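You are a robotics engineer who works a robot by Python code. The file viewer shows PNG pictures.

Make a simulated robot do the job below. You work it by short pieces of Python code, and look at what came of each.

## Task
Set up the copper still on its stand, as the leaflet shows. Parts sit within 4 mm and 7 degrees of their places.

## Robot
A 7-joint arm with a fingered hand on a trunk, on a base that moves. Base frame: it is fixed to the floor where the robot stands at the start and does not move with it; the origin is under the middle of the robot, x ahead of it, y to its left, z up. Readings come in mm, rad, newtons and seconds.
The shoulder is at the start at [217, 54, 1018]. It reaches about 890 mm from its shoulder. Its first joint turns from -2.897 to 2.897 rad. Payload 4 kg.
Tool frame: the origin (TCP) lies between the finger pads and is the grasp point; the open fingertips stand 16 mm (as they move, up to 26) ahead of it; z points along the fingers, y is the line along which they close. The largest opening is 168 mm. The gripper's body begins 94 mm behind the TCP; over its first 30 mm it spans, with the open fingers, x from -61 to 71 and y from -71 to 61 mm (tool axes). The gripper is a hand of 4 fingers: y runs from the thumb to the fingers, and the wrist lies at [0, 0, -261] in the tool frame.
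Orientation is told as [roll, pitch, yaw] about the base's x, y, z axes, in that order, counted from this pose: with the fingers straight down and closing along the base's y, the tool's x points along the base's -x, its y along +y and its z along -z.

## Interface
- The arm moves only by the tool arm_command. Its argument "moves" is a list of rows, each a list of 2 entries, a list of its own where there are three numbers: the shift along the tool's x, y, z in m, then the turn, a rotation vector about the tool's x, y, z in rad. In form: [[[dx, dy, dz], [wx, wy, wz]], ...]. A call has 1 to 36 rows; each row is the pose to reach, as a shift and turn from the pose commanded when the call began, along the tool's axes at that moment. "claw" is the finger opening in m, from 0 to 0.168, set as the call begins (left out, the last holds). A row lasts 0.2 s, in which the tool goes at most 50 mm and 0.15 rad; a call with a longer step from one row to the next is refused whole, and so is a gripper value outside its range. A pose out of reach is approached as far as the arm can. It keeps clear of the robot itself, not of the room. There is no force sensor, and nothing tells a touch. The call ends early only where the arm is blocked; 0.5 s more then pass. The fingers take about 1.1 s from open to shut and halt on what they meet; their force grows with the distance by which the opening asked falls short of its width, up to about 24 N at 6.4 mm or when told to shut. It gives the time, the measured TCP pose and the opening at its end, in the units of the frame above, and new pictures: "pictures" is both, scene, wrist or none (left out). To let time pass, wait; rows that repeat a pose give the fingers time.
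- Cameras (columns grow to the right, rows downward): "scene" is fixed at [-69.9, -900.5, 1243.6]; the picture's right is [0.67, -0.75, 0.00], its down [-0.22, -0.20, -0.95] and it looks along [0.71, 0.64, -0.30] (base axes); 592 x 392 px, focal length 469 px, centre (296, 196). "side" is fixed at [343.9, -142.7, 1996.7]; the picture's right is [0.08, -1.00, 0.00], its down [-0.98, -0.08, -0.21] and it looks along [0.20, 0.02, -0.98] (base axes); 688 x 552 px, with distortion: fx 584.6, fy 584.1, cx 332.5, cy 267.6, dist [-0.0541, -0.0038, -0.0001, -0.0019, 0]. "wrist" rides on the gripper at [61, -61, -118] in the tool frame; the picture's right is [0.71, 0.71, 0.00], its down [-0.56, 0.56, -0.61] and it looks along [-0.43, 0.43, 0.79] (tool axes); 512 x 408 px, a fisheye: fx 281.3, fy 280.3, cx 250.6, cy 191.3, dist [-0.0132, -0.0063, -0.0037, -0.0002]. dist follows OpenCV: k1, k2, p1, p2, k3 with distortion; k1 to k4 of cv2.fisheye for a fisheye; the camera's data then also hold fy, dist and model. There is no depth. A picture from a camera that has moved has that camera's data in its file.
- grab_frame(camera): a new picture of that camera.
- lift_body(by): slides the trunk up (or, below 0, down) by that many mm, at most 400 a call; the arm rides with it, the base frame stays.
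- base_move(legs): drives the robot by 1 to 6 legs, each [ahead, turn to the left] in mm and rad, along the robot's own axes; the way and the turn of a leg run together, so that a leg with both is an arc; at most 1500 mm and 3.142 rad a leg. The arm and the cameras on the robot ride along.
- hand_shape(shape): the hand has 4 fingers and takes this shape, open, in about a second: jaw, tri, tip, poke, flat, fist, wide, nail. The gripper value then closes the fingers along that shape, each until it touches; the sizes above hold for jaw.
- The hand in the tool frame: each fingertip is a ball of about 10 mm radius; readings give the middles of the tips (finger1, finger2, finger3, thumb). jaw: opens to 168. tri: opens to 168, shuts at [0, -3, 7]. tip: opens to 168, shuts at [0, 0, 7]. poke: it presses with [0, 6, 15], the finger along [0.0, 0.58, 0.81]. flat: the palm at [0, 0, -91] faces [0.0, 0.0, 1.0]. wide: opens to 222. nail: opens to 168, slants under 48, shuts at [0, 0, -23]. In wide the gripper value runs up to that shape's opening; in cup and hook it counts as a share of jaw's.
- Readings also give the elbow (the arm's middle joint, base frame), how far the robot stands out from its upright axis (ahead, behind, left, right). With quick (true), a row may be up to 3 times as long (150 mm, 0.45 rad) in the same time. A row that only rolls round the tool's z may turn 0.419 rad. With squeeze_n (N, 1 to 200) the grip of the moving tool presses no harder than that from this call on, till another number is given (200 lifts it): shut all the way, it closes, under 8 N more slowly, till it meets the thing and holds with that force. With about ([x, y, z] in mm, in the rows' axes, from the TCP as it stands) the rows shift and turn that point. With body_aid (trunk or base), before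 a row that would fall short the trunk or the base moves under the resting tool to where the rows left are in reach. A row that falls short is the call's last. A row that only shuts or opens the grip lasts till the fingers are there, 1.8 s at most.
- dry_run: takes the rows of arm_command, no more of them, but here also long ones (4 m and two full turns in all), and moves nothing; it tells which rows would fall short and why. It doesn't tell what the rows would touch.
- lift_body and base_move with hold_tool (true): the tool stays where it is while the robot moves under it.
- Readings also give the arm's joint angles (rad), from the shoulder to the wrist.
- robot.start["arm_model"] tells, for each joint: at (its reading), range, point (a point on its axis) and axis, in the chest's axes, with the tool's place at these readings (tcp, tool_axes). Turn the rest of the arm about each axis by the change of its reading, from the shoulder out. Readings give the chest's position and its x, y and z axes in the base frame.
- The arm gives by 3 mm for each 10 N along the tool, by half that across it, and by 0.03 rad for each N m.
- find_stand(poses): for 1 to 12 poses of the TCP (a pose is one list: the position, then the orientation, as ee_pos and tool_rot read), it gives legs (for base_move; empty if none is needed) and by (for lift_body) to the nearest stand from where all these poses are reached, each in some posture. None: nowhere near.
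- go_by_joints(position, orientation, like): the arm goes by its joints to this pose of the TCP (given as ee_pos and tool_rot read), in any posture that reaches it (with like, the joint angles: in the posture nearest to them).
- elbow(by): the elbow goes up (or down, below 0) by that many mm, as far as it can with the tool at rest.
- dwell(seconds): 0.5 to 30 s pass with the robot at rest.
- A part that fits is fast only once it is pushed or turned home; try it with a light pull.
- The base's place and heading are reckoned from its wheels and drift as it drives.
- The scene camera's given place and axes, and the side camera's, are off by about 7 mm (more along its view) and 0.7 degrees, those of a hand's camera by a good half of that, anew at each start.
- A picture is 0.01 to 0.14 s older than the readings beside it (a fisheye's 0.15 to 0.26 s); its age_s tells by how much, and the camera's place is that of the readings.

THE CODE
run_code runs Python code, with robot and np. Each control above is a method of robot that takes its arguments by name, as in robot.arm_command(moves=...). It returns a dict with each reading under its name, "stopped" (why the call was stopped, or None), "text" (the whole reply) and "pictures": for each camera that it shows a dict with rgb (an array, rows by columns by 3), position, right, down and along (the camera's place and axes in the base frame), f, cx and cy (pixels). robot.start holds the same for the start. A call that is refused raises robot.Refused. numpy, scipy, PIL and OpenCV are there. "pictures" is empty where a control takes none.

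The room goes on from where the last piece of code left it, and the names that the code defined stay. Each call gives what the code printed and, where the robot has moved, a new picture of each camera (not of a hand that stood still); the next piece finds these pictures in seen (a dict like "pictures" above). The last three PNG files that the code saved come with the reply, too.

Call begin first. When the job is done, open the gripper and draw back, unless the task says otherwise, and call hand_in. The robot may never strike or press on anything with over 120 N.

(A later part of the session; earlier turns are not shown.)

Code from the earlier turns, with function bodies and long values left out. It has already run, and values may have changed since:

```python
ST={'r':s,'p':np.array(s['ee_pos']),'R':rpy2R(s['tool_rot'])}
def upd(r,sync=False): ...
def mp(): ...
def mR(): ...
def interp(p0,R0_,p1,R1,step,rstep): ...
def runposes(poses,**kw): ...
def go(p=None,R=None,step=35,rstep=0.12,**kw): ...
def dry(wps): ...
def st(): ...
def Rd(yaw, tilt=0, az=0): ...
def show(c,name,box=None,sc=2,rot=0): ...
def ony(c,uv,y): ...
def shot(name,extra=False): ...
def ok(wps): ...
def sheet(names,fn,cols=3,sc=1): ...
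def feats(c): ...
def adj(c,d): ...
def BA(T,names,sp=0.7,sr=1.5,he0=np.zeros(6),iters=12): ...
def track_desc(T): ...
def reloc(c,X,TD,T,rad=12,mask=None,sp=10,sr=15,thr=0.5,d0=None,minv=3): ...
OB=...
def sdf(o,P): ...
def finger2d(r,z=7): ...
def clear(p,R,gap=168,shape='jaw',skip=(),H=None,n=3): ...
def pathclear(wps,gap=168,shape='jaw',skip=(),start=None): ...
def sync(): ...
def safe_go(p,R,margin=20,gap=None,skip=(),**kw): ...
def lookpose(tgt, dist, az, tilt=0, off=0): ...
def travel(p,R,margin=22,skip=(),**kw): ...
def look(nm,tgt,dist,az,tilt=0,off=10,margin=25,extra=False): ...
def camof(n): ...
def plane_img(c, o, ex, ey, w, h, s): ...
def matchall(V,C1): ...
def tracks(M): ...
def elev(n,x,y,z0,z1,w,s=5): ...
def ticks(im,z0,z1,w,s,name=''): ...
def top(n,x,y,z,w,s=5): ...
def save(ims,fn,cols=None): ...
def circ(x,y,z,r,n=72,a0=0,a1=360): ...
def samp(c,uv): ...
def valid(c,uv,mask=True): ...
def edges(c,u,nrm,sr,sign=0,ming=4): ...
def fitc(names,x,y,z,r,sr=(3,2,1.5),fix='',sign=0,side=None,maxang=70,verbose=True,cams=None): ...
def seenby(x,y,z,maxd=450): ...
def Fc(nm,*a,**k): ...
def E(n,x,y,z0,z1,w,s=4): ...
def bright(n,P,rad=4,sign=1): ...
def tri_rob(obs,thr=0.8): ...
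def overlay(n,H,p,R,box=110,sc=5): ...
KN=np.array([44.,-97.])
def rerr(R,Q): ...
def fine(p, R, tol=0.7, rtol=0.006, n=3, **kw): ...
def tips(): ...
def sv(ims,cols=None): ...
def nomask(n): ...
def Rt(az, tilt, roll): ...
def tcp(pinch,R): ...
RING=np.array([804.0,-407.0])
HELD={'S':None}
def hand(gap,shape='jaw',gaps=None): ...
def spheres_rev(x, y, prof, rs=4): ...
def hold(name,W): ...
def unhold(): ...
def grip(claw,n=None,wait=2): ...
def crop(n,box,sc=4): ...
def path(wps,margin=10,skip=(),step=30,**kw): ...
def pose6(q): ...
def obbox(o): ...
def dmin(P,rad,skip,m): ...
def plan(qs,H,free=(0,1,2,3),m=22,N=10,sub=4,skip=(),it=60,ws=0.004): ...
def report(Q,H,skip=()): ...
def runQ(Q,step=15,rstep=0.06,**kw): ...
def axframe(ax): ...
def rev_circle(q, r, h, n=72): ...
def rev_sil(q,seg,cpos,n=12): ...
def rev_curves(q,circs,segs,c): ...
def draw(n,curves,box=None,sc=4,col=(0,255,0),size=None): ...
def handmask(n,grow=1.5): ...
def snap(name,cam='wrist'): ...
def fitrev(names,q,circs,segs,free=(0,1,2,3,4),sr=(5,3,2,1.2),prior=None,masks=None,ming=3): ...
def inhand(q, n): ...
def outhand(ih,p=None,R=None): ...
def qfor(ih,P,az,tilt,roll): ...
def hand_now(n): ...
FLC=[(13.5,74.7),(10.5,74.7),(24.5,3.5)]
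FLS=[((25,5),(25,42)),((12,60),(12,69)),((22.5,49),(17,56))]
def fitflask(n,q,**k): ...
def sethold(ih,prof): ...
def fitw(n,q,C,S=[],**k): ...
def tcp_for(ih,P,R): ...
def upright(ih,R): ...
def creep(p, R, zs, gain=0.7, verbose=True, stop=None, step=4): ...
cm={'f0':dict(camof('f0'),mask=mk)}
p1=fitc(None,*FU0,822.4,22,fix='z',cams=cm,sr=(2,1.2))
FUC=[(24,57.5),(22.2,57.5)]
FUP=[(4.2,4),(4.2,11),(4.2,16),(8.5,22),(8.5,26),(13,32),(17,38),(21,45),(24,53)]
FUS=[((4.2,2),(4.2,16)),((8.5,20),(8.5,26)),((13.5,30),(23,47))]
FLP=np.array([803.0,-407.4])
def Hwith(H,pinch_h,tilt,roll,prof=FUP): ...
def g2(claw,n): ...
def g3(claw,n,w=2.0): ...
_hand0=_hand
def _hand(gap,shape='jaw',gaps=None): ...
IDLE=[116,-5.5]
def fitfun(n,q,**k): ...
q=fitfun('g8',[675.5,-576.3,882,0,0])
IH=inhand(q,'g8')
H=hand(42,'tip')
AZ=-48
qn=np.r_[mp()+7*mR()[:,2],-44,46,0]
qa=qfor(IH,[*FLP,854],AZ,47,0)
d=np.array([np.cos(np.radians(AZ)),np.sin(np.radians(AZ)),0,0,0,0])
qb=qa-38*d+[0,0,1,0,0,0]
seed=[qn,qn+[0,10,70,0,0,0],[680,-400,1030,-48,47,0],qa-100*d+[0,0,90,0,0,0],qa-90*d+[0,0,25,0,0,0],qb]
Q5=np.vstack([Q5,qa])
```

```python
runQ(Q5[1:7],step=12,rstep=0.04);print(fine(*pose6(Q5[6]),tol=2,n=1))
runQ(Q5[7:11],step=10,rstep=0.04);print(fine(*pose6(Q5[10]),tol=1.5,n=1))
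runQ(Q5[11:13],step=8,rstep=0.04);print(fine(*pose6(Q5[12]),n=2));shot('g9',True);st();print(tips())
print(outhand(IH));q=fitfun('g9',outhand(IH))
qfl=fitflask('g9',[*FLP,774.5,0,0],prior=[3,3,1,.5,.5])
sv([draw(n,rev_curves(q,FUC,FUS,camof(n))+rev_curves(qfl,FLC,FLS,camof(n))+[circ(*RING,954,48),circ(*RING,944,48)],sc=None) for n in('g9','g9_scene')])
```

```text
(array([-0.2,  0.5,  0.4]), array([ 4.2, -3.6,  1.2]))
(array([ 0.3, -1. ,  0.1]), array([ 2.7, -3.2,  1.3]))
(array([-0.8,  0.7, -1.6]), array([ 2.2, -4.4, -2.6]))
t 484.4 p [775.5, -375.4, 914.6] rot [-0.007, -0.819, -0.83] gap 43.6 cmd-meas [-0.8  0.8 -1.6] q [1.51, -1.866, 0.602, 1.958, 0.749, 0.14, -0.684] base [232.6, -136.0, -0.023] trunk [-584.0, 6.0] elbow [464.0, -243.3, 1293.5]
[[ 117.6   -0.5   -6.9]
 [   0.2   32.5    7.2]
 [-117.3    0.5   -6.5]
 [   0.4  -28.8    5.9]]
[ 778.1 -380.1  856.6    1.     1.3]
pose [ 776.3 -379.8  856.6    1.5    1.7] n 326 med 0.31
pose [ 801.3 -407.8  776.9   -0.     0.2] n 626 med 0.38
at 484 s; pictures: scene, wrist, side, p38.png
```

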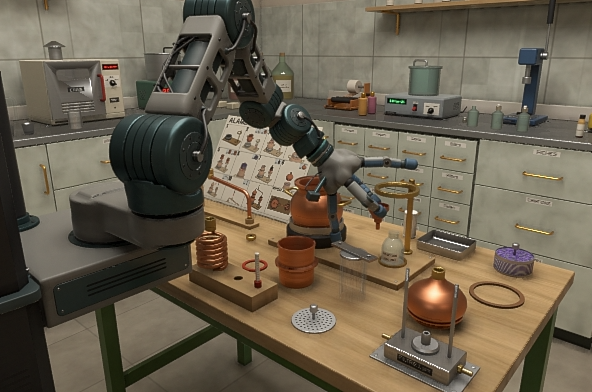

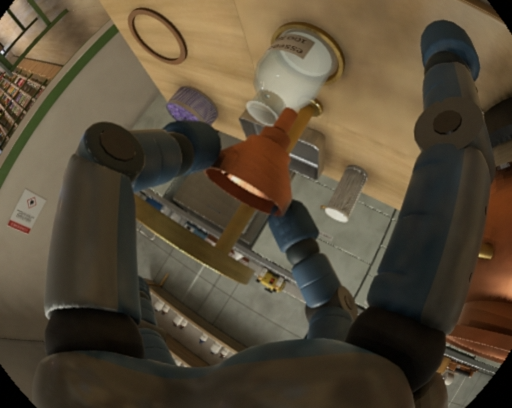

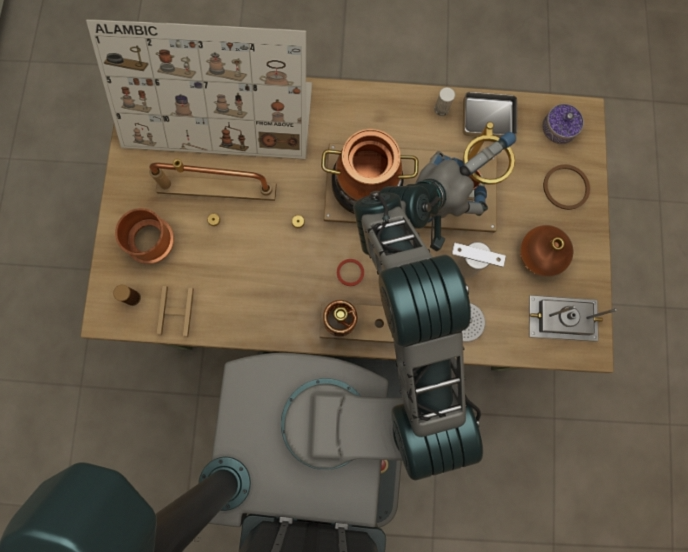

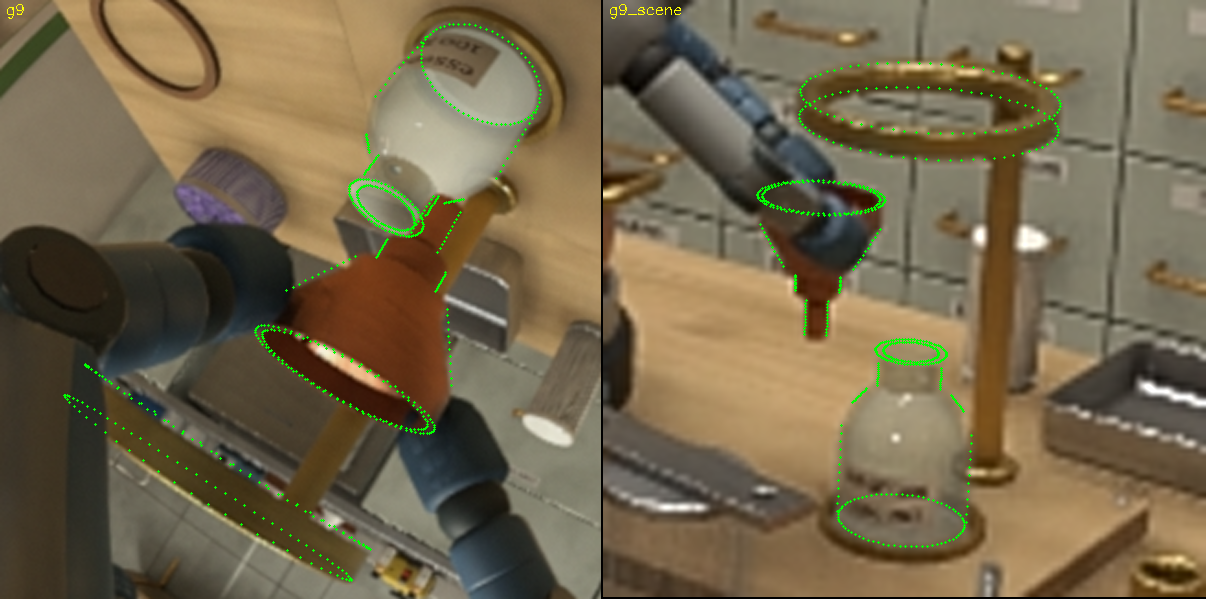

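```python
IH=inhand(q,'g9');R=ST['R']
pt=mp()+np.r_[qfl[:2]-rev_circle(q,0,20)[0][:2],-1.5];print(pt,clear(pt,R,H=hand(42,'tip'),n=3))
sync();go(pt,R,step=6);print(fine(pt,R,n=2));shot('h0',True)
q=fitfun('h0',outhand(IH));qfl2=fitflask('h0',qfl,prior=[3,3,1,.5,.5]);print('plug',rev_circle(q,0,20)[0],'mouth',rev_circle(qfl2,0,74.7)[0])
sv([draw(n,rev_curves(q,FUC,FUS,camof(n))+rev_curves(qfl2,FLC,FLS,camof(n)),sc=None) for n in('h0','h0_scene')]+[crop('h0',(230,50,350,170),5)])
```

```text
[ 800.  -404.   913.1] [(4.7, 'ring', 'f2'), (5.6, 'flask', 'held'), (22.3, 'post', 'f2n')]
(array([-0.4, -1. , -0.3]), array([ 4.2, -3.6,  0.1]))
pose [ 801.8 -408.   855.2    1.6    1.8] n 318 med 0.26
pose [ 802.  -407.6  776.5   -0.3    0.2] n 523 med 0.31
plug [ 802.3 -407.4  875.2] mouth [ 801.6 -407.3  851.2]
at 488 s; pictures: scene, wrist, side, p39.png
```

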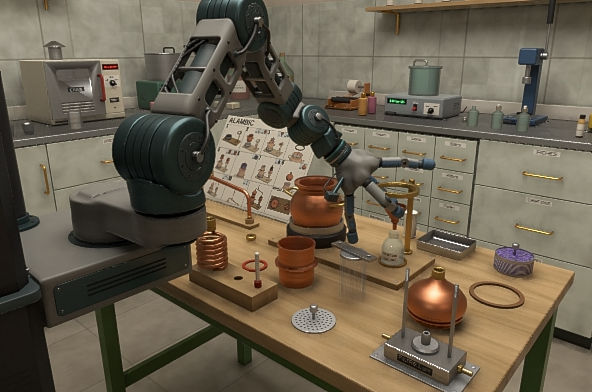

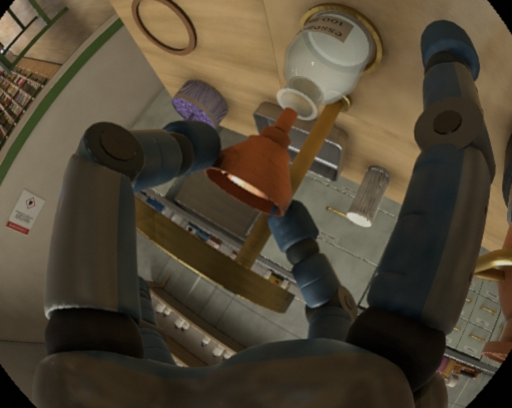

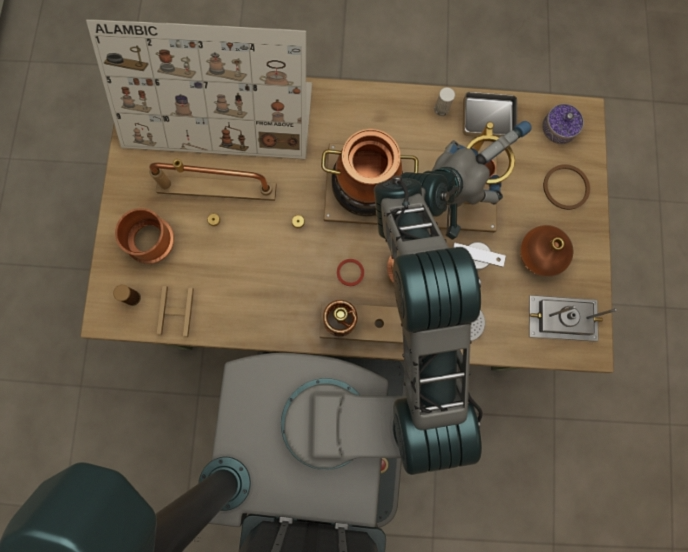

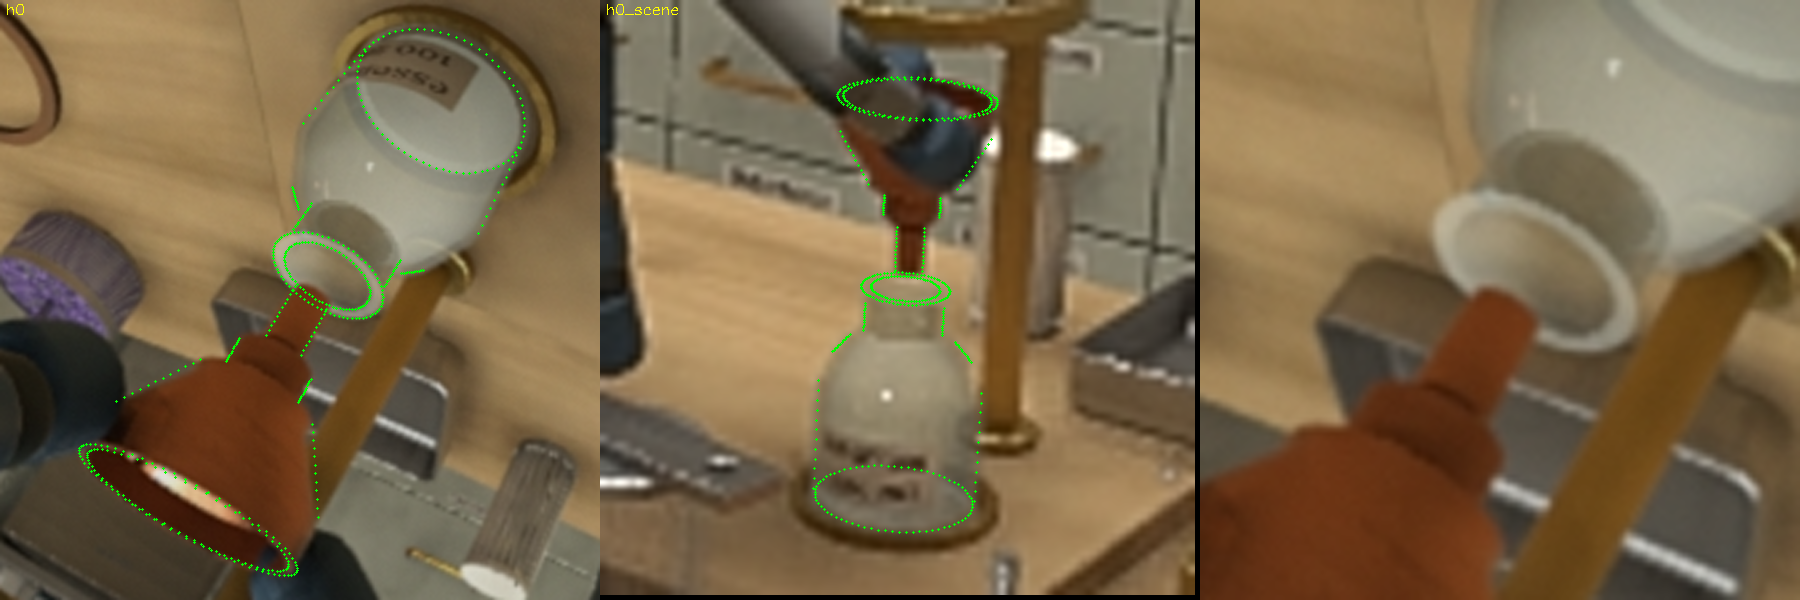

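```python
IH=inhand(q,'h0');pt=mp()+[-0.5,0.1,0];z0=pt[2];sync()
creep(pt,R,z0-np.array([5,10,15,19]),gain=0.5)
shot('h1',True)
q=fitfun('h1',outhand(IH));qfl2=fitflask('h1',qfl2,prior=[3,3,1,.5,.5]);print('plug',rev_circle(q,0,18)[0],'mouth',rev_circle(qfl2,0,74.7)[0])
sv([E('h1_scene',802,-407.4,820,920,100,6),crop('h1',(220,60,350,190),4.6)])
```

```text
z 908.2 lag 0.7 exy [-0.1 -0.1] rot [-2.   5.6  0.9] tipz [-6.9  7.2 -6.5  5.9] gap 43.6
z 903.2 lag 1.3 exy [0.3 1.4] rot [ 5.2 -0.9 -6.9] tipz [-6.9  7.2 -6.5  5.9] gap 43.6
z 898.2 lag -0.1 exy [ 0.7 -0.4] rot [ 3.3 -1.7  1.4] tipz [-6.9  7.2 -6.5  5.9] gap 43.6
z 894.2 lag 0.4 exy [ 0.3 -1.4] rot [ 3.3 -1.7  1.4] tipz [-6.9  7.2 -6.5  5.9] gap 43.6
pose [ 802.5 -407.8  836.5    0.8    0.9] n 327 med 0.33
pose [ 801.9 -407.9  776.9   -0.3    1. ] n 490 med 0.34
plug [ 802.8 -407.5  854.5] mouth [ 801.5 -406.6  851.6]
at 491 s; pictures: scene, wrist, side, p40.png
```

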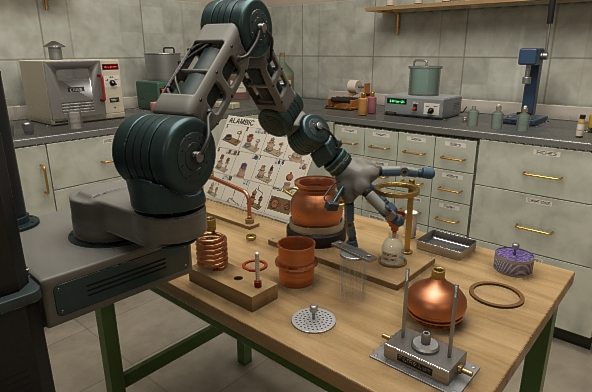

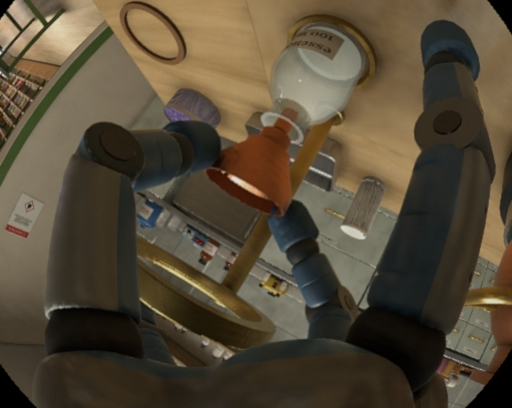

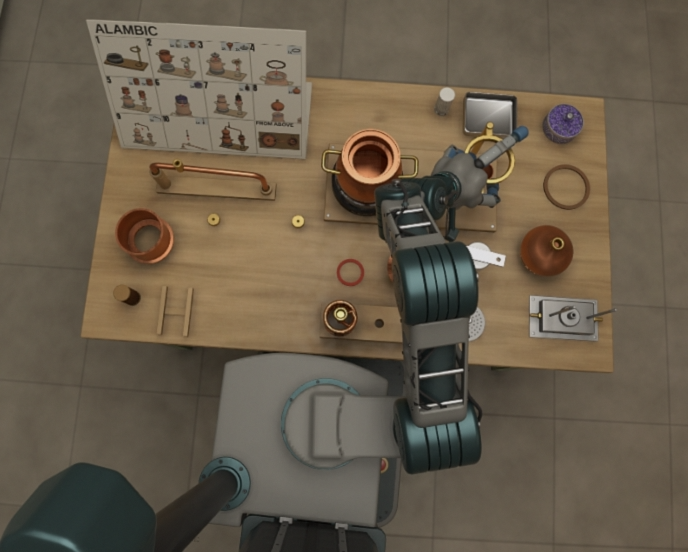

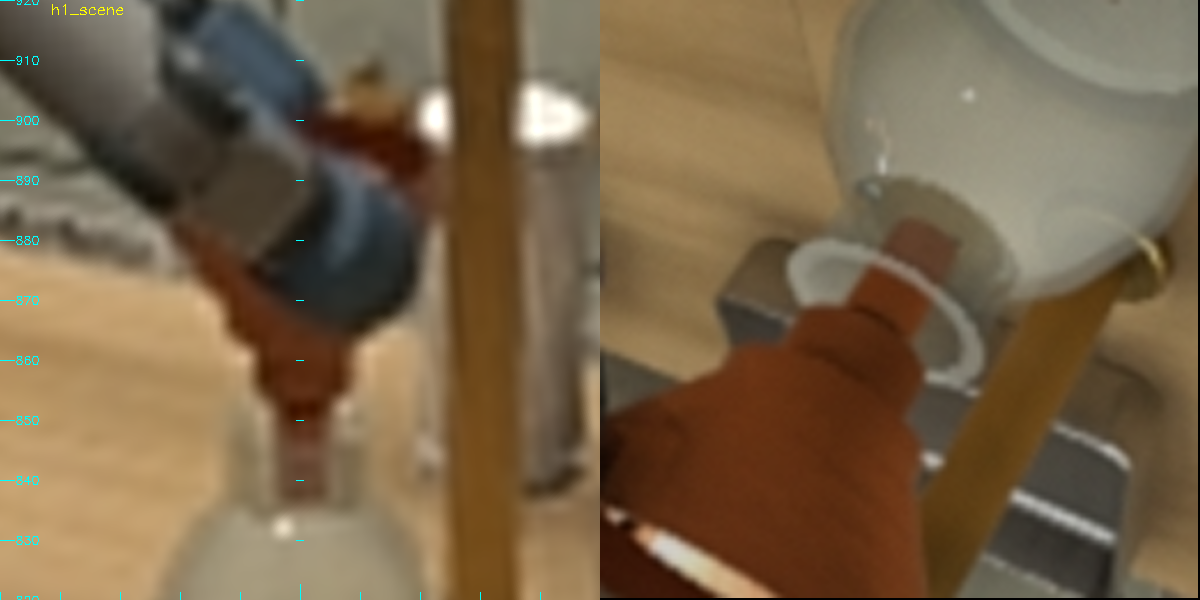

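```python
IH=inhand(q,'h1');pt=mp()+[-0.8,0.9,0];z0=pt[2];sync()
creep(pt,R,z0-np.array([2,4.5,7,9.5,12]),gain=0.5,stop=2.5)
shot('h2',True)
print(outhand(IH));q=fitfun('h2',outhand(IH));qfl2=fitflask('h2',qfl2,prior=[3,3,1,.5,.5]);print('shoulder',rev_circle(q,0,28)[0],'mouth',rev_circle(qfl2,0,74.7)[0])
sv([E('h2_scene',802,-407.4,820,920,100,6),crop('h2',(220,60,350,190),4.6)])
```

```text
z 892.8 lag -1.0 exy [ 0.6 -0.9] rot [ 3.  -2.8  2.1] tipz [-6.9  7.2 -6.5  5.9] gap 43.6
z 890.3 lag -1.2 exy [ 1.1 -0.5] rot [ 3.4 -3.3  2.9] tipz [-6.9  7.2 -6.5  5.9] gap 43.6
z 887.8 lag 0.3 exy [ 0.4 -1.3] rot [ 2.5 -2.3  0.4] tipz [-6.9  7.2 -6.5  5.9] gap 43.6
z 885.3 lag 0.5 exy [-1.6  1.4] rot [ 2.2 -3.5  1.1] tipz [-6.9  7.2 -6.5  5.9] gap 43.6
z 882.8 lag -1.5 exy [ 0.4 -0.1] rot [ 3.3 -1.7  1.4] tipz [-6.9  7.2 -6.5  5.9] gap 43.6
[ 802.2 -407.   823.     0.8    0.9]
pose [ 802.7 -407.2  824.3    0.8    1.1] n 330 med 0.32
pose [ 801.9 -407.8  776.7   -0.4    1.2] n 469 med 0.36
shoulder [ 803.1 -406.6  852.3] mouth [ 801.4 -406.2  851.3]
at 494 s; pictures: scene, wrist, side, p41.png
```

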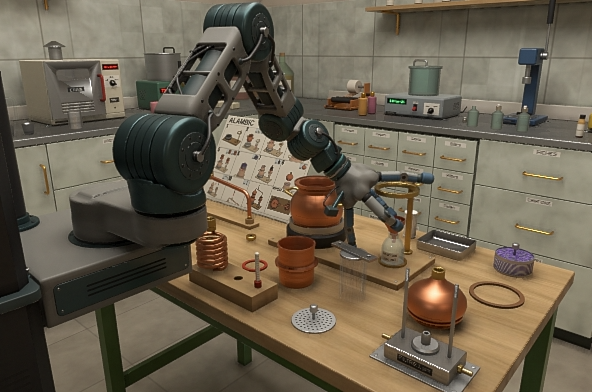

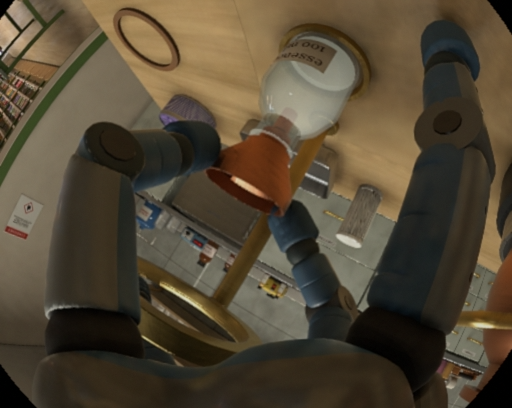

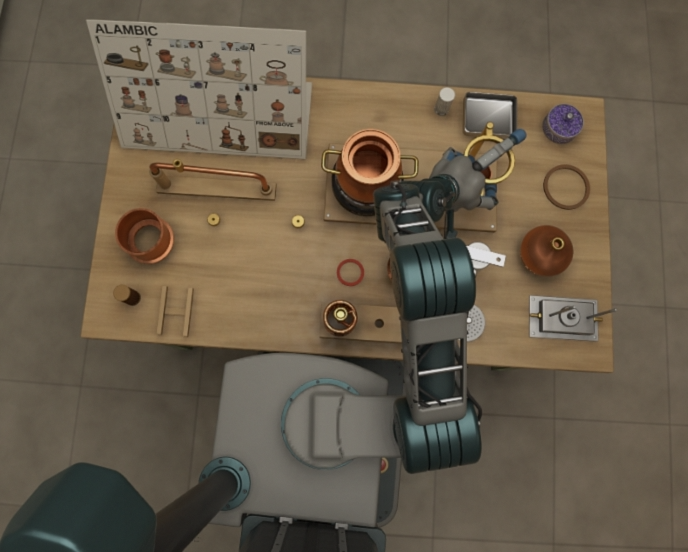

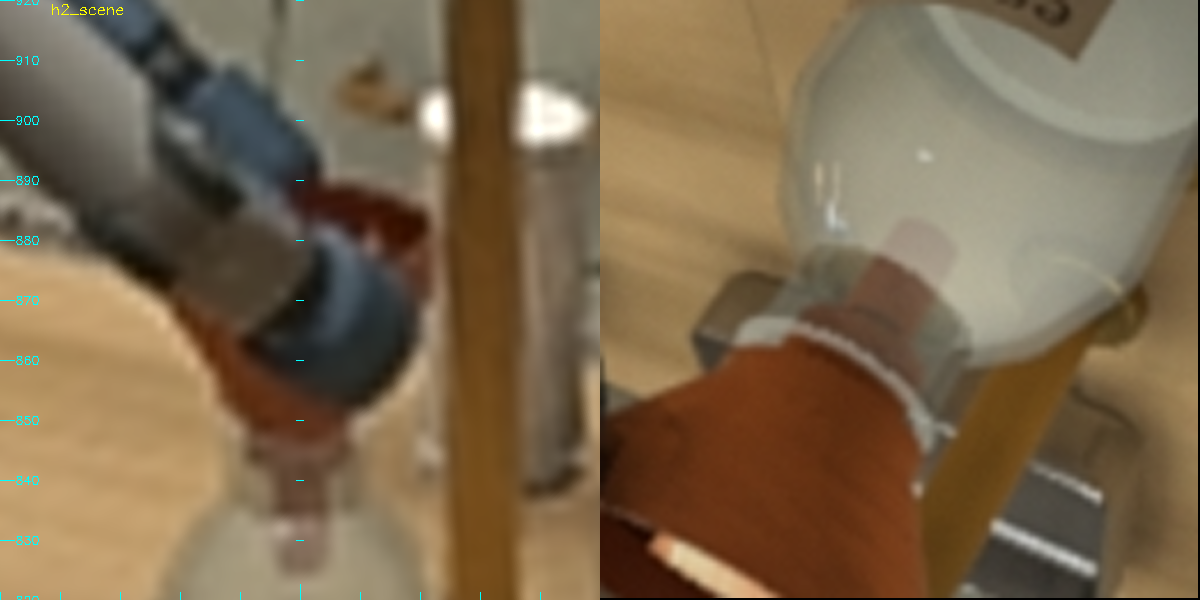

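```python
go(ST['p']+[0,0,-0.8],step=2);print(mp())
grip(0.054,None,3);grip(0.070,None,2);unhold();IDLE=[123,-11.5];sync()
FLP=np.array([802.0,-407.3])
OB['flask']=[('cyl',*FLP,25,774.5,827),('cyl',*FLP,13.6,774.5,851.3)];OB['funnel']=[('cyl',*FLP,24,871,881),('cyl',*FLP,19,851,872)]
shot('h3',True)
qn=np.r_[mp()+7*mR()[:,2],AZ,47,0];H=hand(70,'tip')
Q6=plan([qn,qn-25*d+[0,0,14,0,0,0],[747,-350,908,-53,47,0],[732,-338,940,-58,47,0],[715,-330,1010,-58,47,0]],H,m=24,N=8,ws=0.002,sub=5);report(Q6,H)
o,t=ok([pose6(x) for x in Q6[1:]]);print(o)
```

```text
[ 799.7 -401.3  881.5]
gap 53.7 tips [[122.8, -0.1, -12.3], [0.3, 36.0, 6.8], [-122.6, -0.2, -12.5], [0.1, -35.2, 8.1]] p [ 799.7 -401.2  881.6]
gap 69.6 tips [[124.1, -0.3, -13.3], [0.1, 43.6, 7.3], [-123.0, 0.2, -13.6], [-0.8, -44.0, 7.2]] p [ 799.7 -401.2  881.6]
[ 732.7 -337.7  949.1  -53.2   47.     0. ] [(7.6, 'funnel', 'f4t'), (13.0, 'ring', 'f3')]
[ 731.9 -336.9  957.   -54.3   47.     0. ] [(24.0, 'cond', 'f1t'), (43.5, 'ring', 'f2t')]
[ 730.4 -335.9  964.9  -55.2   47.     0. ] [(30.3, 'cond', 'f1t'), (44.1, 'ring', 'f2t')]
[ 729.  -334.8  972.8  -56.    47.     0. ] [(36.7, 'cond', 'f1t'), (46.2, 'ring', 'f2t')]
[ 727.5 -334.2  980.4  -56.9   47.     0. ] [(43.7, 'cond', 'f1t'), (49.2, 'ring', 'f2t')]
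[ 724.9 -333.4  988.2  -57.4   47.     0. ] [(50.4, 'cond', 'f1t'), (52.7, 'ring', 'f2t')]
[ 721.5 -332.1  995.8  -57.7   47.     0. ] [(56.9, 'cond', 'f1t'), (57.6, 'ring', 'f2t')]
[ 718.2 -331.1 1002.9  -57.9   47.     0. ] [(63.2, 'cond', 'f1t'), (63.6, 'ring', 'f2t')]
[ 715. -330. 1010.  -58.   47.    0.] [(69.3, 'cond', 'f1t'), (69.6, 'ring', 'f2t')]
True
at 498 s; pictures: scene, wrist, side
```

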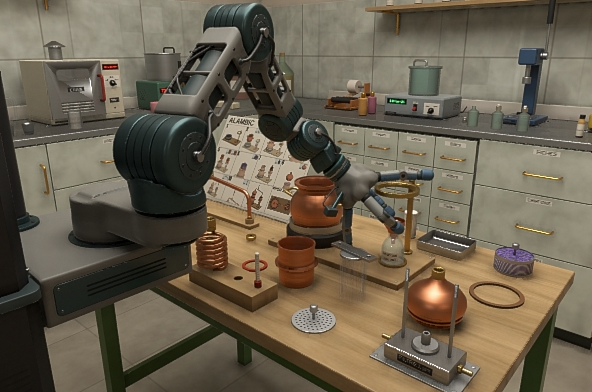

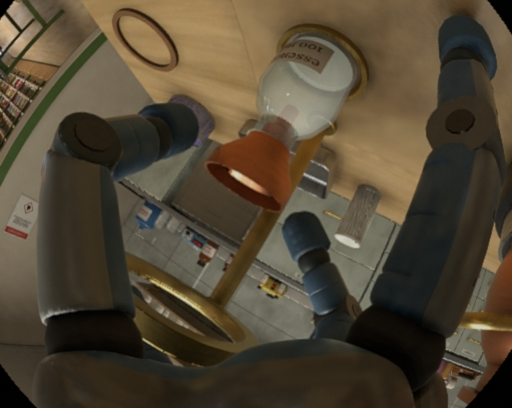

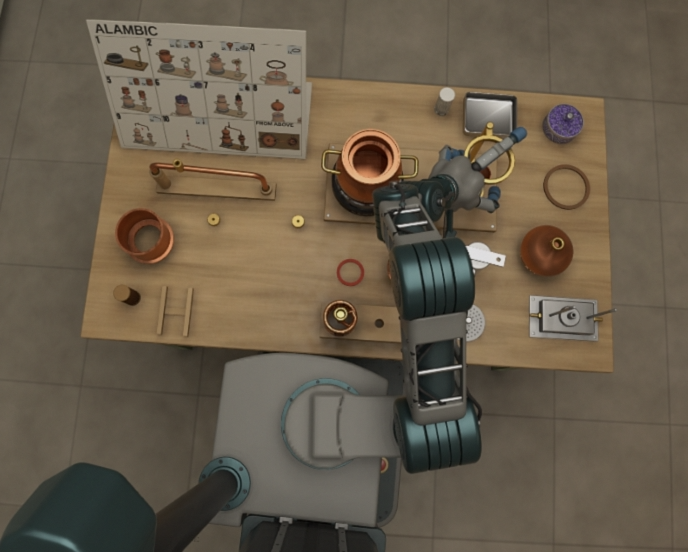

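```python
print(pathclear([pose6(Q6[1])],70,'tip',skip=('funnel',)))
runQ(Q6[1:],step=8,rstep=0.04)
path([([700,-330,1090],Rd(-70,10,-50))],margin=20)
upd(robot.hand_shape(shape='jaw'));go(claw=0.168);sync()
ns=[]
for i,(az,tl) in enumerate([(-90,-20),(0,-25),(180,-10),(90,-10)]):
    p,R=lookpose([*RING,870],290,az,tl,12)
    try: travel(p,R);shot(f'i{i}');ns.append(f'i{i}')
    except RuntimeError as ex: print(az,str(ex)[:120])
for n in ns:
    print(n);fitc([n],*RING,954,42.2,fix='z',sr=(2,1.2));fitc([n],*RING,781.2,33.1,fix='zr',sr=(2,1.2));fitc([n],*FLP,880.5,22.2,fix='z',sr=(3,2,1.2))
fitc(ns,*FLP,880.5,22.2,sr=(3,2,1.2))
sv([top(n,*RING,880.5,100,4.5) for n in ns])
```

```text
(19.8, 'ring', 'f3', [793.0, -395.0, 888.0])
clear (80.1, 'ring', 'f2t', [711.0, -326.0, 1021.0])
0 would fall short: row 1 (row 1: joint 6 at its end (1 is at the shoulder); short by 15.0 mm and 0.803 rad; no clear post
i0
fit [ 804.  -406.1  954.    42.4] views 1 n 72 med 0.12
fit [ 804.1 -406.1  781.2   33.1] views 1 n 54 med 0.10
fit [ 802.4 -406.2  880.5   22. ] views 1 n 71 med 0.14
i2
fit [ 805.1 -406.4  954.    42.2] views 1 n 72 med 0.12
fit [ 804.3 -406.4  781.2   33.1] views 1 n 42 med 0.24
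fit [ 803.7 -406.4  880.5   21.8] views 1 n 70 med 0.17
i3
fit [ 804.  -407.1  954.    42.4] views 1 n 72 med 0.16
fit [ 804.4 -407.   781.2   33.1] views 1 n 47 med 0.46
fit [ 802.7 -407.1  880.5   21.9] views 1 n 70 med 0.13
fit [ 802.6 -406.3  877.6   22.1] views 3 n 200 med 0.15
at 519 s; pictures: scene, wrist, side, p42.png
```

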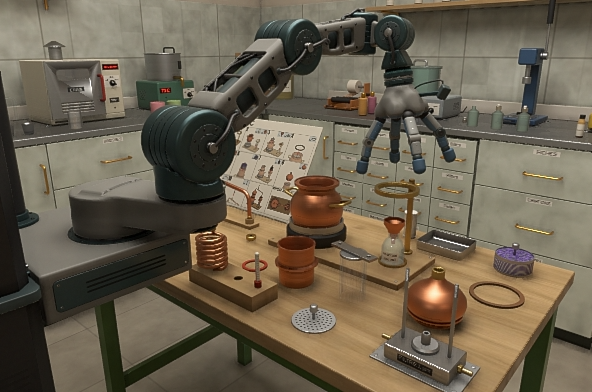

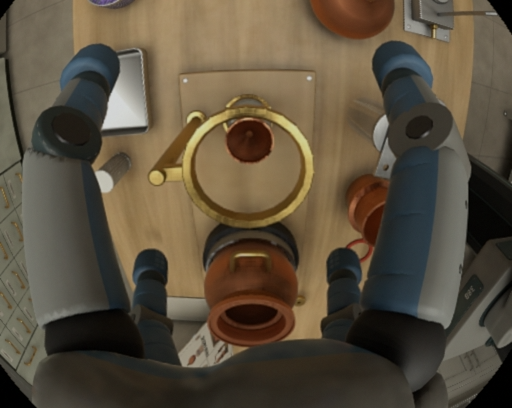

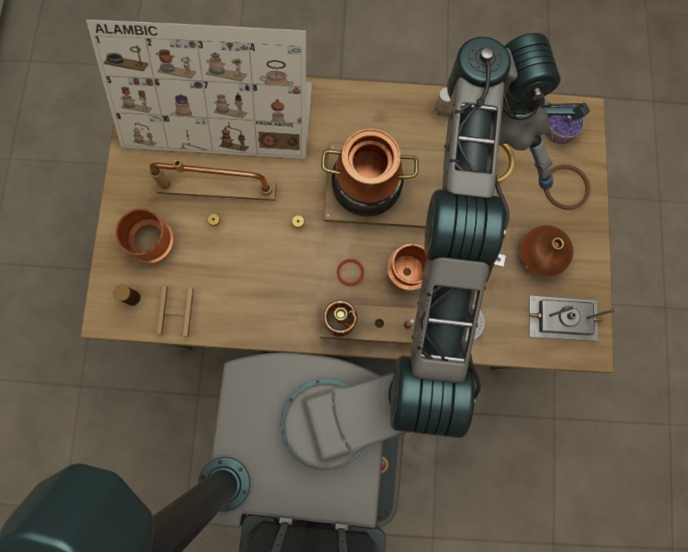

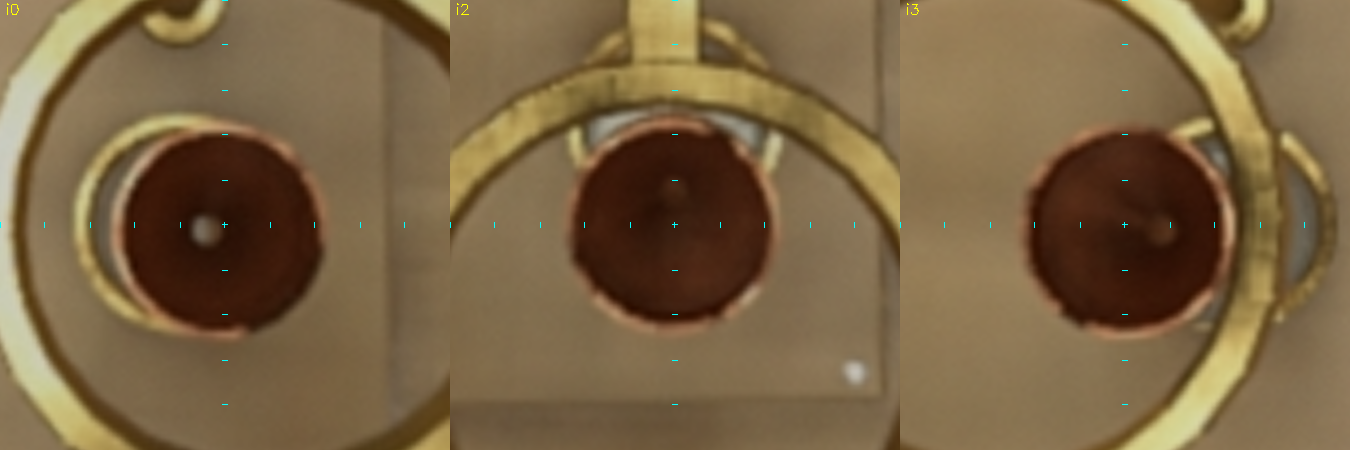

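```python
st()
SI0=np.array([513.4,-414.2]);R=Rd(-135)
travel([650,-400,1060],Rd(-40));travel([*SI0,950],R);go(claw=0.04)
path([([*SI0,830],R)],margin=10,step=20);print(fine([*SI0,830],R));shot('j0')
cm={'j0':dict(camof('j0'),mask=handmask('j0',-1))}
p1=fitc(None,*SI0,763.2,41.1,fix='zr',cams=cm,sr=(3,1.5,1.2))
SI0=(SI0+p1[:2])/2
creep([*SI0,0],R,[815,803,798,794.5],step=8,gain=0.5)
grip(0.022,6,2);grip(0.0,8,1);shot('j1')
SIP=[(41,1.5),(30,1.5),(18,1.5),(7,27)]
OB.pop('sieve');HELD['S']=None
SIC=[(41.1,2.2)]
q=fitw('j1',[*SI0,761,0,0],SIC,prior=[3,3,1,1,1]);IH=inhand(q,'j1');sethold(IH,SIP)
go(ST['p']+[0,0,25],step=6);shot('j2',True);print(tips(),outhand(IH))
q=fitrev(['j2','j2_scene'],outhand(IH),SIC,[],masks={m:handmask(m,-1) for m in('j2','j2_scene')},sr=(3,2,1.2),prior=[3,3,3,5,5])
sv([draw(n,rev_curves(q,SIC,[],camof(n)),sc=None) for n in('j1','j2','j2_scene')])
```

```text
t 518.9 p [805.2, -423.3, 1016.6] rot [-0.122, 0.121, 0.779] gap 167.4 cmd-meas [-1.2  1.3  1.1] q [1.171, -1.155, 0.866, 0.75, 1.281, 1.391, 2.613] base [232.6, -136.0, -0.023] trunk [-592.0, -3.0] elbow [576.7, -296.8, 1249.7]
Traceback (most recent call last):
  File "code76", line 4, in <module>
    travel([650,-400,1060],Rd(-40));travel([*SI0,950],R);go(claw=0.04)
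    ~~~~~~^^^^^^^^^^^^^^^^^^^^^^^^^
  File "code13", line 10, in travel
    if not o: raise RuntimeError(t)
              ^^^^^^^^^^^^^^^^^^^^^
RuntimeError: would fall short: row 1 (row 1: joint 5, 7 at its end (1 is at the shoulder); short by 98.0 mm and 0.925 rad; another posture of the arm reaches the last pose; with body_aid the robot looks for a place from which the rows are in reach)
fingertips at the last pose, as now bent (base frame): [[578.0, -338.0, 1055.0], [710.0, -327.0, 1053.0], [722.0, -459.0, 1055.0], [590.0, -470.0, 1054.0]]
at 519 s; pictures: scene, wrist, side
```

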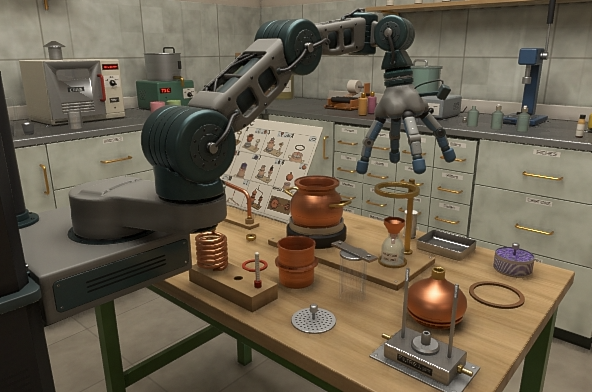

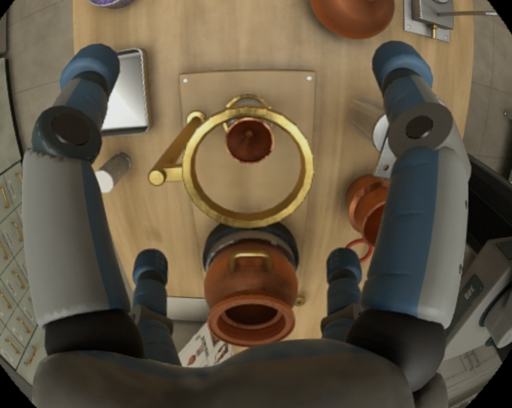

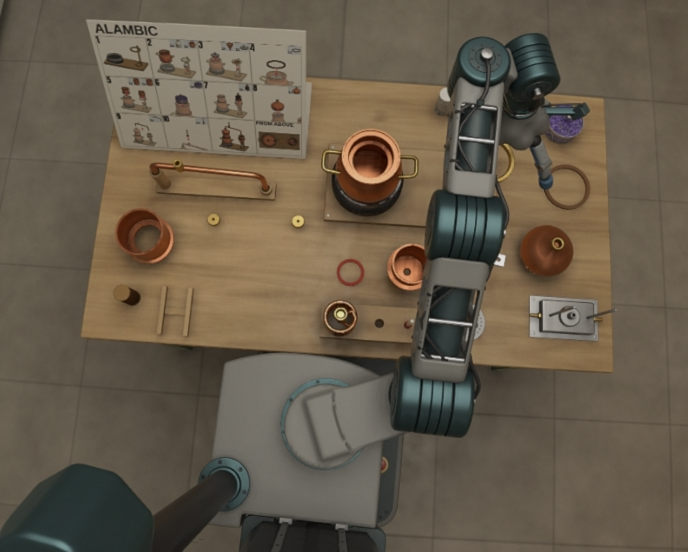

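```python
sync()
path([([760,-410,1050],Rd(110)),([660,-400,1060],Rd(170)),([600,-410,1030],Rd(-135))],margin=20);st()
R=Rd(-135);travel([*SI0,950],R);go(claw=0.04)
path([([*SI0,830],R)],margin=10,step=20);print(fine([*SI0,830],R));shot('j0');st()
cm={'j0':dict(camof('j0'),mask=handmask('j0',-1))}
p1=fitc(None,*SI0,763.2,41.1,fix='zr',cams=cm,sr=(3,1.5,1.2))
SI0=(SI0+p1[:2])/2
creep([*SI0,0],R,[815,803,798,794.5],step=8,gain=0.5)
grip(0.022,6,2);grip(0.0,8,1);shot('j1')
SIP=[(41,1.5),(30,1.5),(18,1.5),(7,27)]
OB.pop('sieve');HELD['S']=None
SIC=[(41.1,2.2)]
q=fitw('j1',[*SI0,761,0,0],SIC,prior=[3,3,1,1,1]);IH=inhand(q,'j1');sethold(IH,SIP)
go(ST['p']+[0,0,25],step=6);shot('j2',True);print(tips(),outhand(IH))
q=fitrev(['j2','j2_scene'],outhand(IH),SIC,[],masks={m:handmask(m,-1) for m in('j2','j2_scene')},sr=(3,2,1.2),prior=[3,3,3,5,5])
sv([draw(n,rev_curves(q,SIC,[],camof(n)),sc=None) for n in('j1','j2','j2_scene')])
```

```text
clear (40.9, 'post', 'f3t', [803.0, -423.0, 1018.0])
t 525.6 p [598.7, -408.8, 1030.5] rot [-0.003, 0.0, -2.353] gap 167.4 cmd-meas [ 1.3 -1.2 -0.5] q [2.34, -2.011, 0.552, 1.22, -0.007, 1.374, 0.438] base [232.6, -136.0, -0.023] trunk [-592.0, -3.0] elbow [328.7, -307.6, 1313.7]
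STOPPED: stopped in row 2: the arm was blocked (arm near the robot's body); the commanded pose is now the measured one
off by 0.0 time: 526.3
ee_pos: [598.7, -408.8, 1030.2]
tool_rot: [-0.005, 0.0, -2.36]
finger_gap: 167.4
shape: jaw
fingertips: [[94.0, -0.1, 5.8], [0.5, 92.6, 6.9], [-94.1, 0.5, 6.5], [-0.4, -93.0, 6.7]]
joint angles: [2.339, -2.009, 0.552, 1.22, -0.007, 1.375, 0.442]
elbow: [327.5, -312.0, 1313.1]
joints allow a turn about the tool's z of: [0.0, -3.491]
trunk travel left (down, up): [-592.0, -2.0]
robot x, y, heading: [232.6, -136.0, -0.023]
stands out: [457.0, 263.0, 267.0, 349.0]
chest position: [228.8, -134.5, 1108.8]
chest axes: [[0.9997, -0.0228, 0.0003], [0.0228, 0.9997, 0.0002], [-0.0003, -0.0002, 1.0]]
stopped in row 2: the arm was blocked (arm near the robot's body); the commanded pose is now the measured one
STOPPED: stopped in row 2: the arm was blocked (arm near the robot's body); the commanded pose is now the measured one
Traceback (most recent call last):
  File "code77", line 4, in <module>
    R=Rd(-135);travel([*SI0,950],R);go(claw=0.04)
               ~~~~~~^^^^^^^^^^^^^^
  File "code13", line 12, in travel
    if np.linalg.norm(q-ST['p'])>0.5 or np.abs(Q-ST['R']).max()>1e-3: r=go(q,Q,**kw)
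                                                                        ~~^^^^^^^^^^
  File "code3", line 33, in go
    return runposes(interp(ST['p'],ST['R'],p,R,step,rstep),**kw)
  File "code3", line 29, in runposes
    print('off by',e,r['text']);upd(r,True);raise RuntimeError('move failed')
                                            ^^^^^^^^^^^^^^^^^^^^^^^^^^^^^^^^^
RuntimeError: move failed
at 526 s; pictures: scene, wrist, side
```

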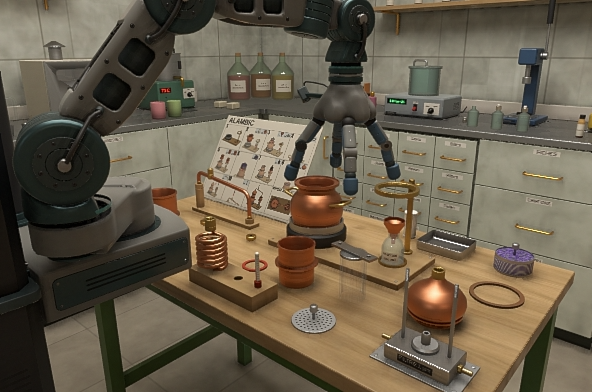

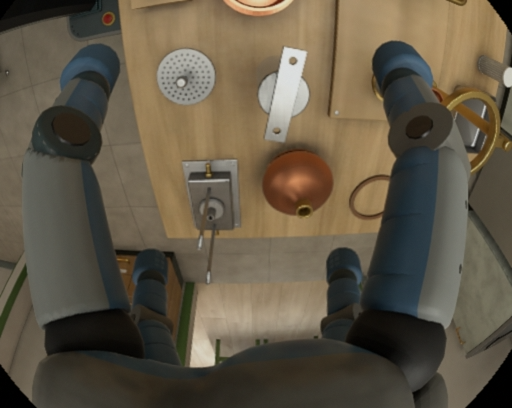

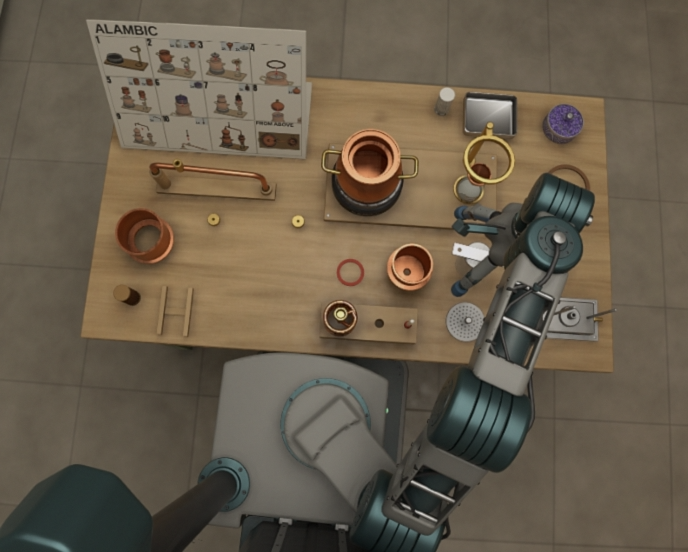

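```python
r=upd(robot.elbow(by=45),True);print(r['text'])
```

```text
time: 527.5
ee_pos: [599.2, -408.7, 1033.2]
tool_rot: [-0.003, 0.002, -2.36]
finger_gap: 167.4
shape: jaw
fingertips: [[94.0, -0.1, 5.8], [0.5, 92.6, 6.9], [-94.1, 0.5, 6.5], [-0.4, -93.0, 6.7]]
joint angles: [1.887, -1.597, 0.253, 1.646, -0.007, 1.246, 0.483]
elbow: [329.2, -319.8, 1354.3]
trunk travel left (down, up): [-592.0, -2.0]
robot x, y, heading: [232.6, -136.0, -0.023]
stands out: [457.0, 263.0, 267.0, 349.0]
chest position: [228.9, -133.9, 1106.9]
chest axes: [[0.9997, -0.0229, 0.0004], [0.0229, 0.9997, -0.0001], [-0.0004, 0.0001, 1.0]]
at 527 s; pictures: scene, wrist, side
```

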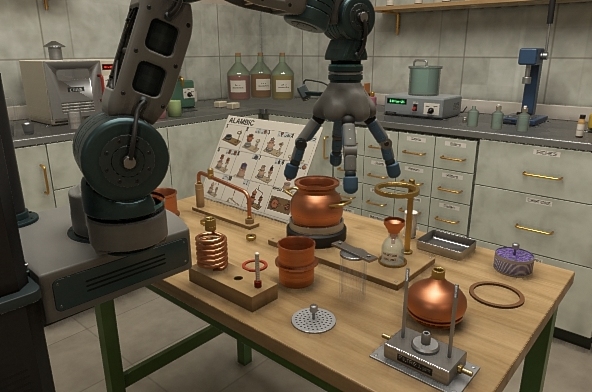

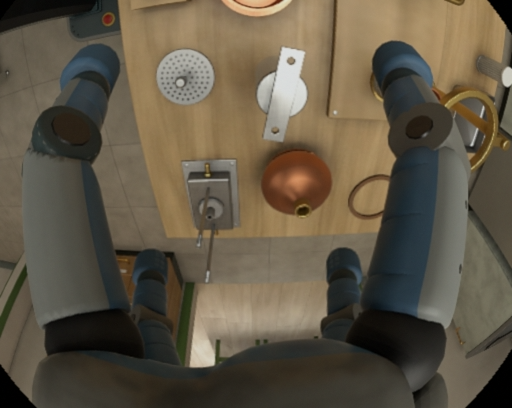

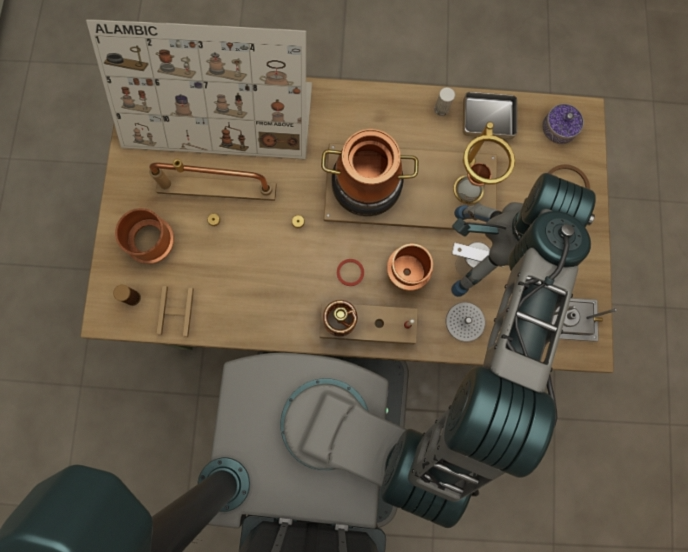

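```python
R=Rd(-135);sync();path([([540,-414,950],R)],margin=20,step=20,claw=0.04);st()
path([([*SI0,880],R),([*SI0,830],R)],margin=10,step=20);print(fine([*SI0,830],R));shot('j0');st()
cm={'j0':dict(camof('j0'),mask=handmask('j0',-1))}
p1=fitc(None,*SI0,763.2,41.1,fix='zr',cams=cm,sr=(3,1.5,1.2))
SI0=(SI0+p1[:2])/2
creep([*SI0,0],R,[815,803,798,794.5],step=8,gain=0.5)
grip(0.022,6,2);grip(0.0,8,1);shot('j1')
SIP=[(41,1.5),(30,1.5),(18,1.5),(7,27)]
OB.pop('sieve');HELD['S']=None
SIC=[(41.1,2.2)]
q=fitw('j1',[*SI0,761,0,0],SIC,prior=[3,3,1,1,1]);IH=inhand(q,'j1');sethold(IH,SIP)
go(ST['p']+[0,0,25],step=6);shot('j2',True);print(tips(),outhand(IH))
q=fitrev(['j2','j2_scene'],outhand(IH),SIC,[],masks={m:handmask(m,-1) for m in('j2','j2_scene')},sr=(3,2,1.2),prior=[3,3,3,5,5])
sv([draw(n,rev_curves(q,SIC,[],camof(n)),sc=None) for n in('j1','j2','j2_scene')])
```

```text
clear (69.6, 'glass', 'f2t', [540.0, -414.0, 950.0])
t 529.2 p [541.5, -411.6, 949.5] rot [-0.004, 0.0, -2.348] gap 62.4 cmd-meas [-1.5 -2.4  0.5] q [2.033, -1.679, 0.258, 1.946, -0.002, 0.941, 0.405] base [232.6, -136.0, -0.023] trunk [-592.0, -2.0] elbow [304.6, -319.6, 1353.8]
clear (33.9, 'sieve', 'f3t', [513.0, -414.0, 830.0])
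(array([ 0.8, -1.2,  1.1]), array([-2.1, -2.1, -5.2]))
t 533.8 p [512.5, -413.1, 828.8] rot [-0.003, 0.0, -2.351] gap 39.9 cmd-meas [ 0.9 -1.1  1.2] q [2.054, -1.662, 0.503, 2.115, -0.002, 0.527, 0.367] base [232.6, -136.0, -0.023] trunk [-592.0, -2.0] elbow [355.1, -345.0, 1320.7]
fit [ 512.9 -413.7  763.2   41.1] views 1 n 49 med 0.26
z 815.0 lag -1.5 exy [-0.7  1.8] rot [3.5 3.5 5.2] tipz [7.1 6.1 6.6 7.4] gap 39.9
z 803.0 lag -1.1 exy [ 1.3 -0.2] rot [-0.7 -2.1  0.2] tipz [7.1 6.1 6.6 7.4] gap 39.9
z 798.0 lag -0.5 exy [-0.3 -0.5] rot [ 0.7 -0.7  0.2] tipz [7.1 6.1 6.6 7.4] gap 39.9
z 794.5 lag -1.2 exy [0.4 0.4] rot [ 0.7 -0.7  0.2] tipz [7.1 6.1 6.6 7.4] gap 39.9
gap 21.9 tips [[20.7, 0.1, 5.2], [0.4, 19.9, 6.1], [-18.9, -0.1, 5.5], [-1.0, -19.4, 7.7]] p [ 513.4 -413.6  793.4]
gap 11.0 tips [[15.2, -0.4, 6.1], [0.0, 15.1, 5.6], [-14.2, 0.0, 5.7], [0.2, -14.2, 6.0]] p [ 513.4 -413.7  792.9]
pose [ 514.2 -414.4  761.6    0.     0.1] n 38 med 0.13
[[ 15.2  -0.4   6.1]
 [  0.   15.1   5.6]
 [-14.2   0.    5.7]
 [  0.2 -14.2   6. ]] [ 512.7 -415.1  784.8    0.     0.1]
pose [ 512.2 -415.2  784.1   -1.3   -3.2] n 90 med 0.26
at 541 s; pictures: scene, wrist, side, p43.png
```

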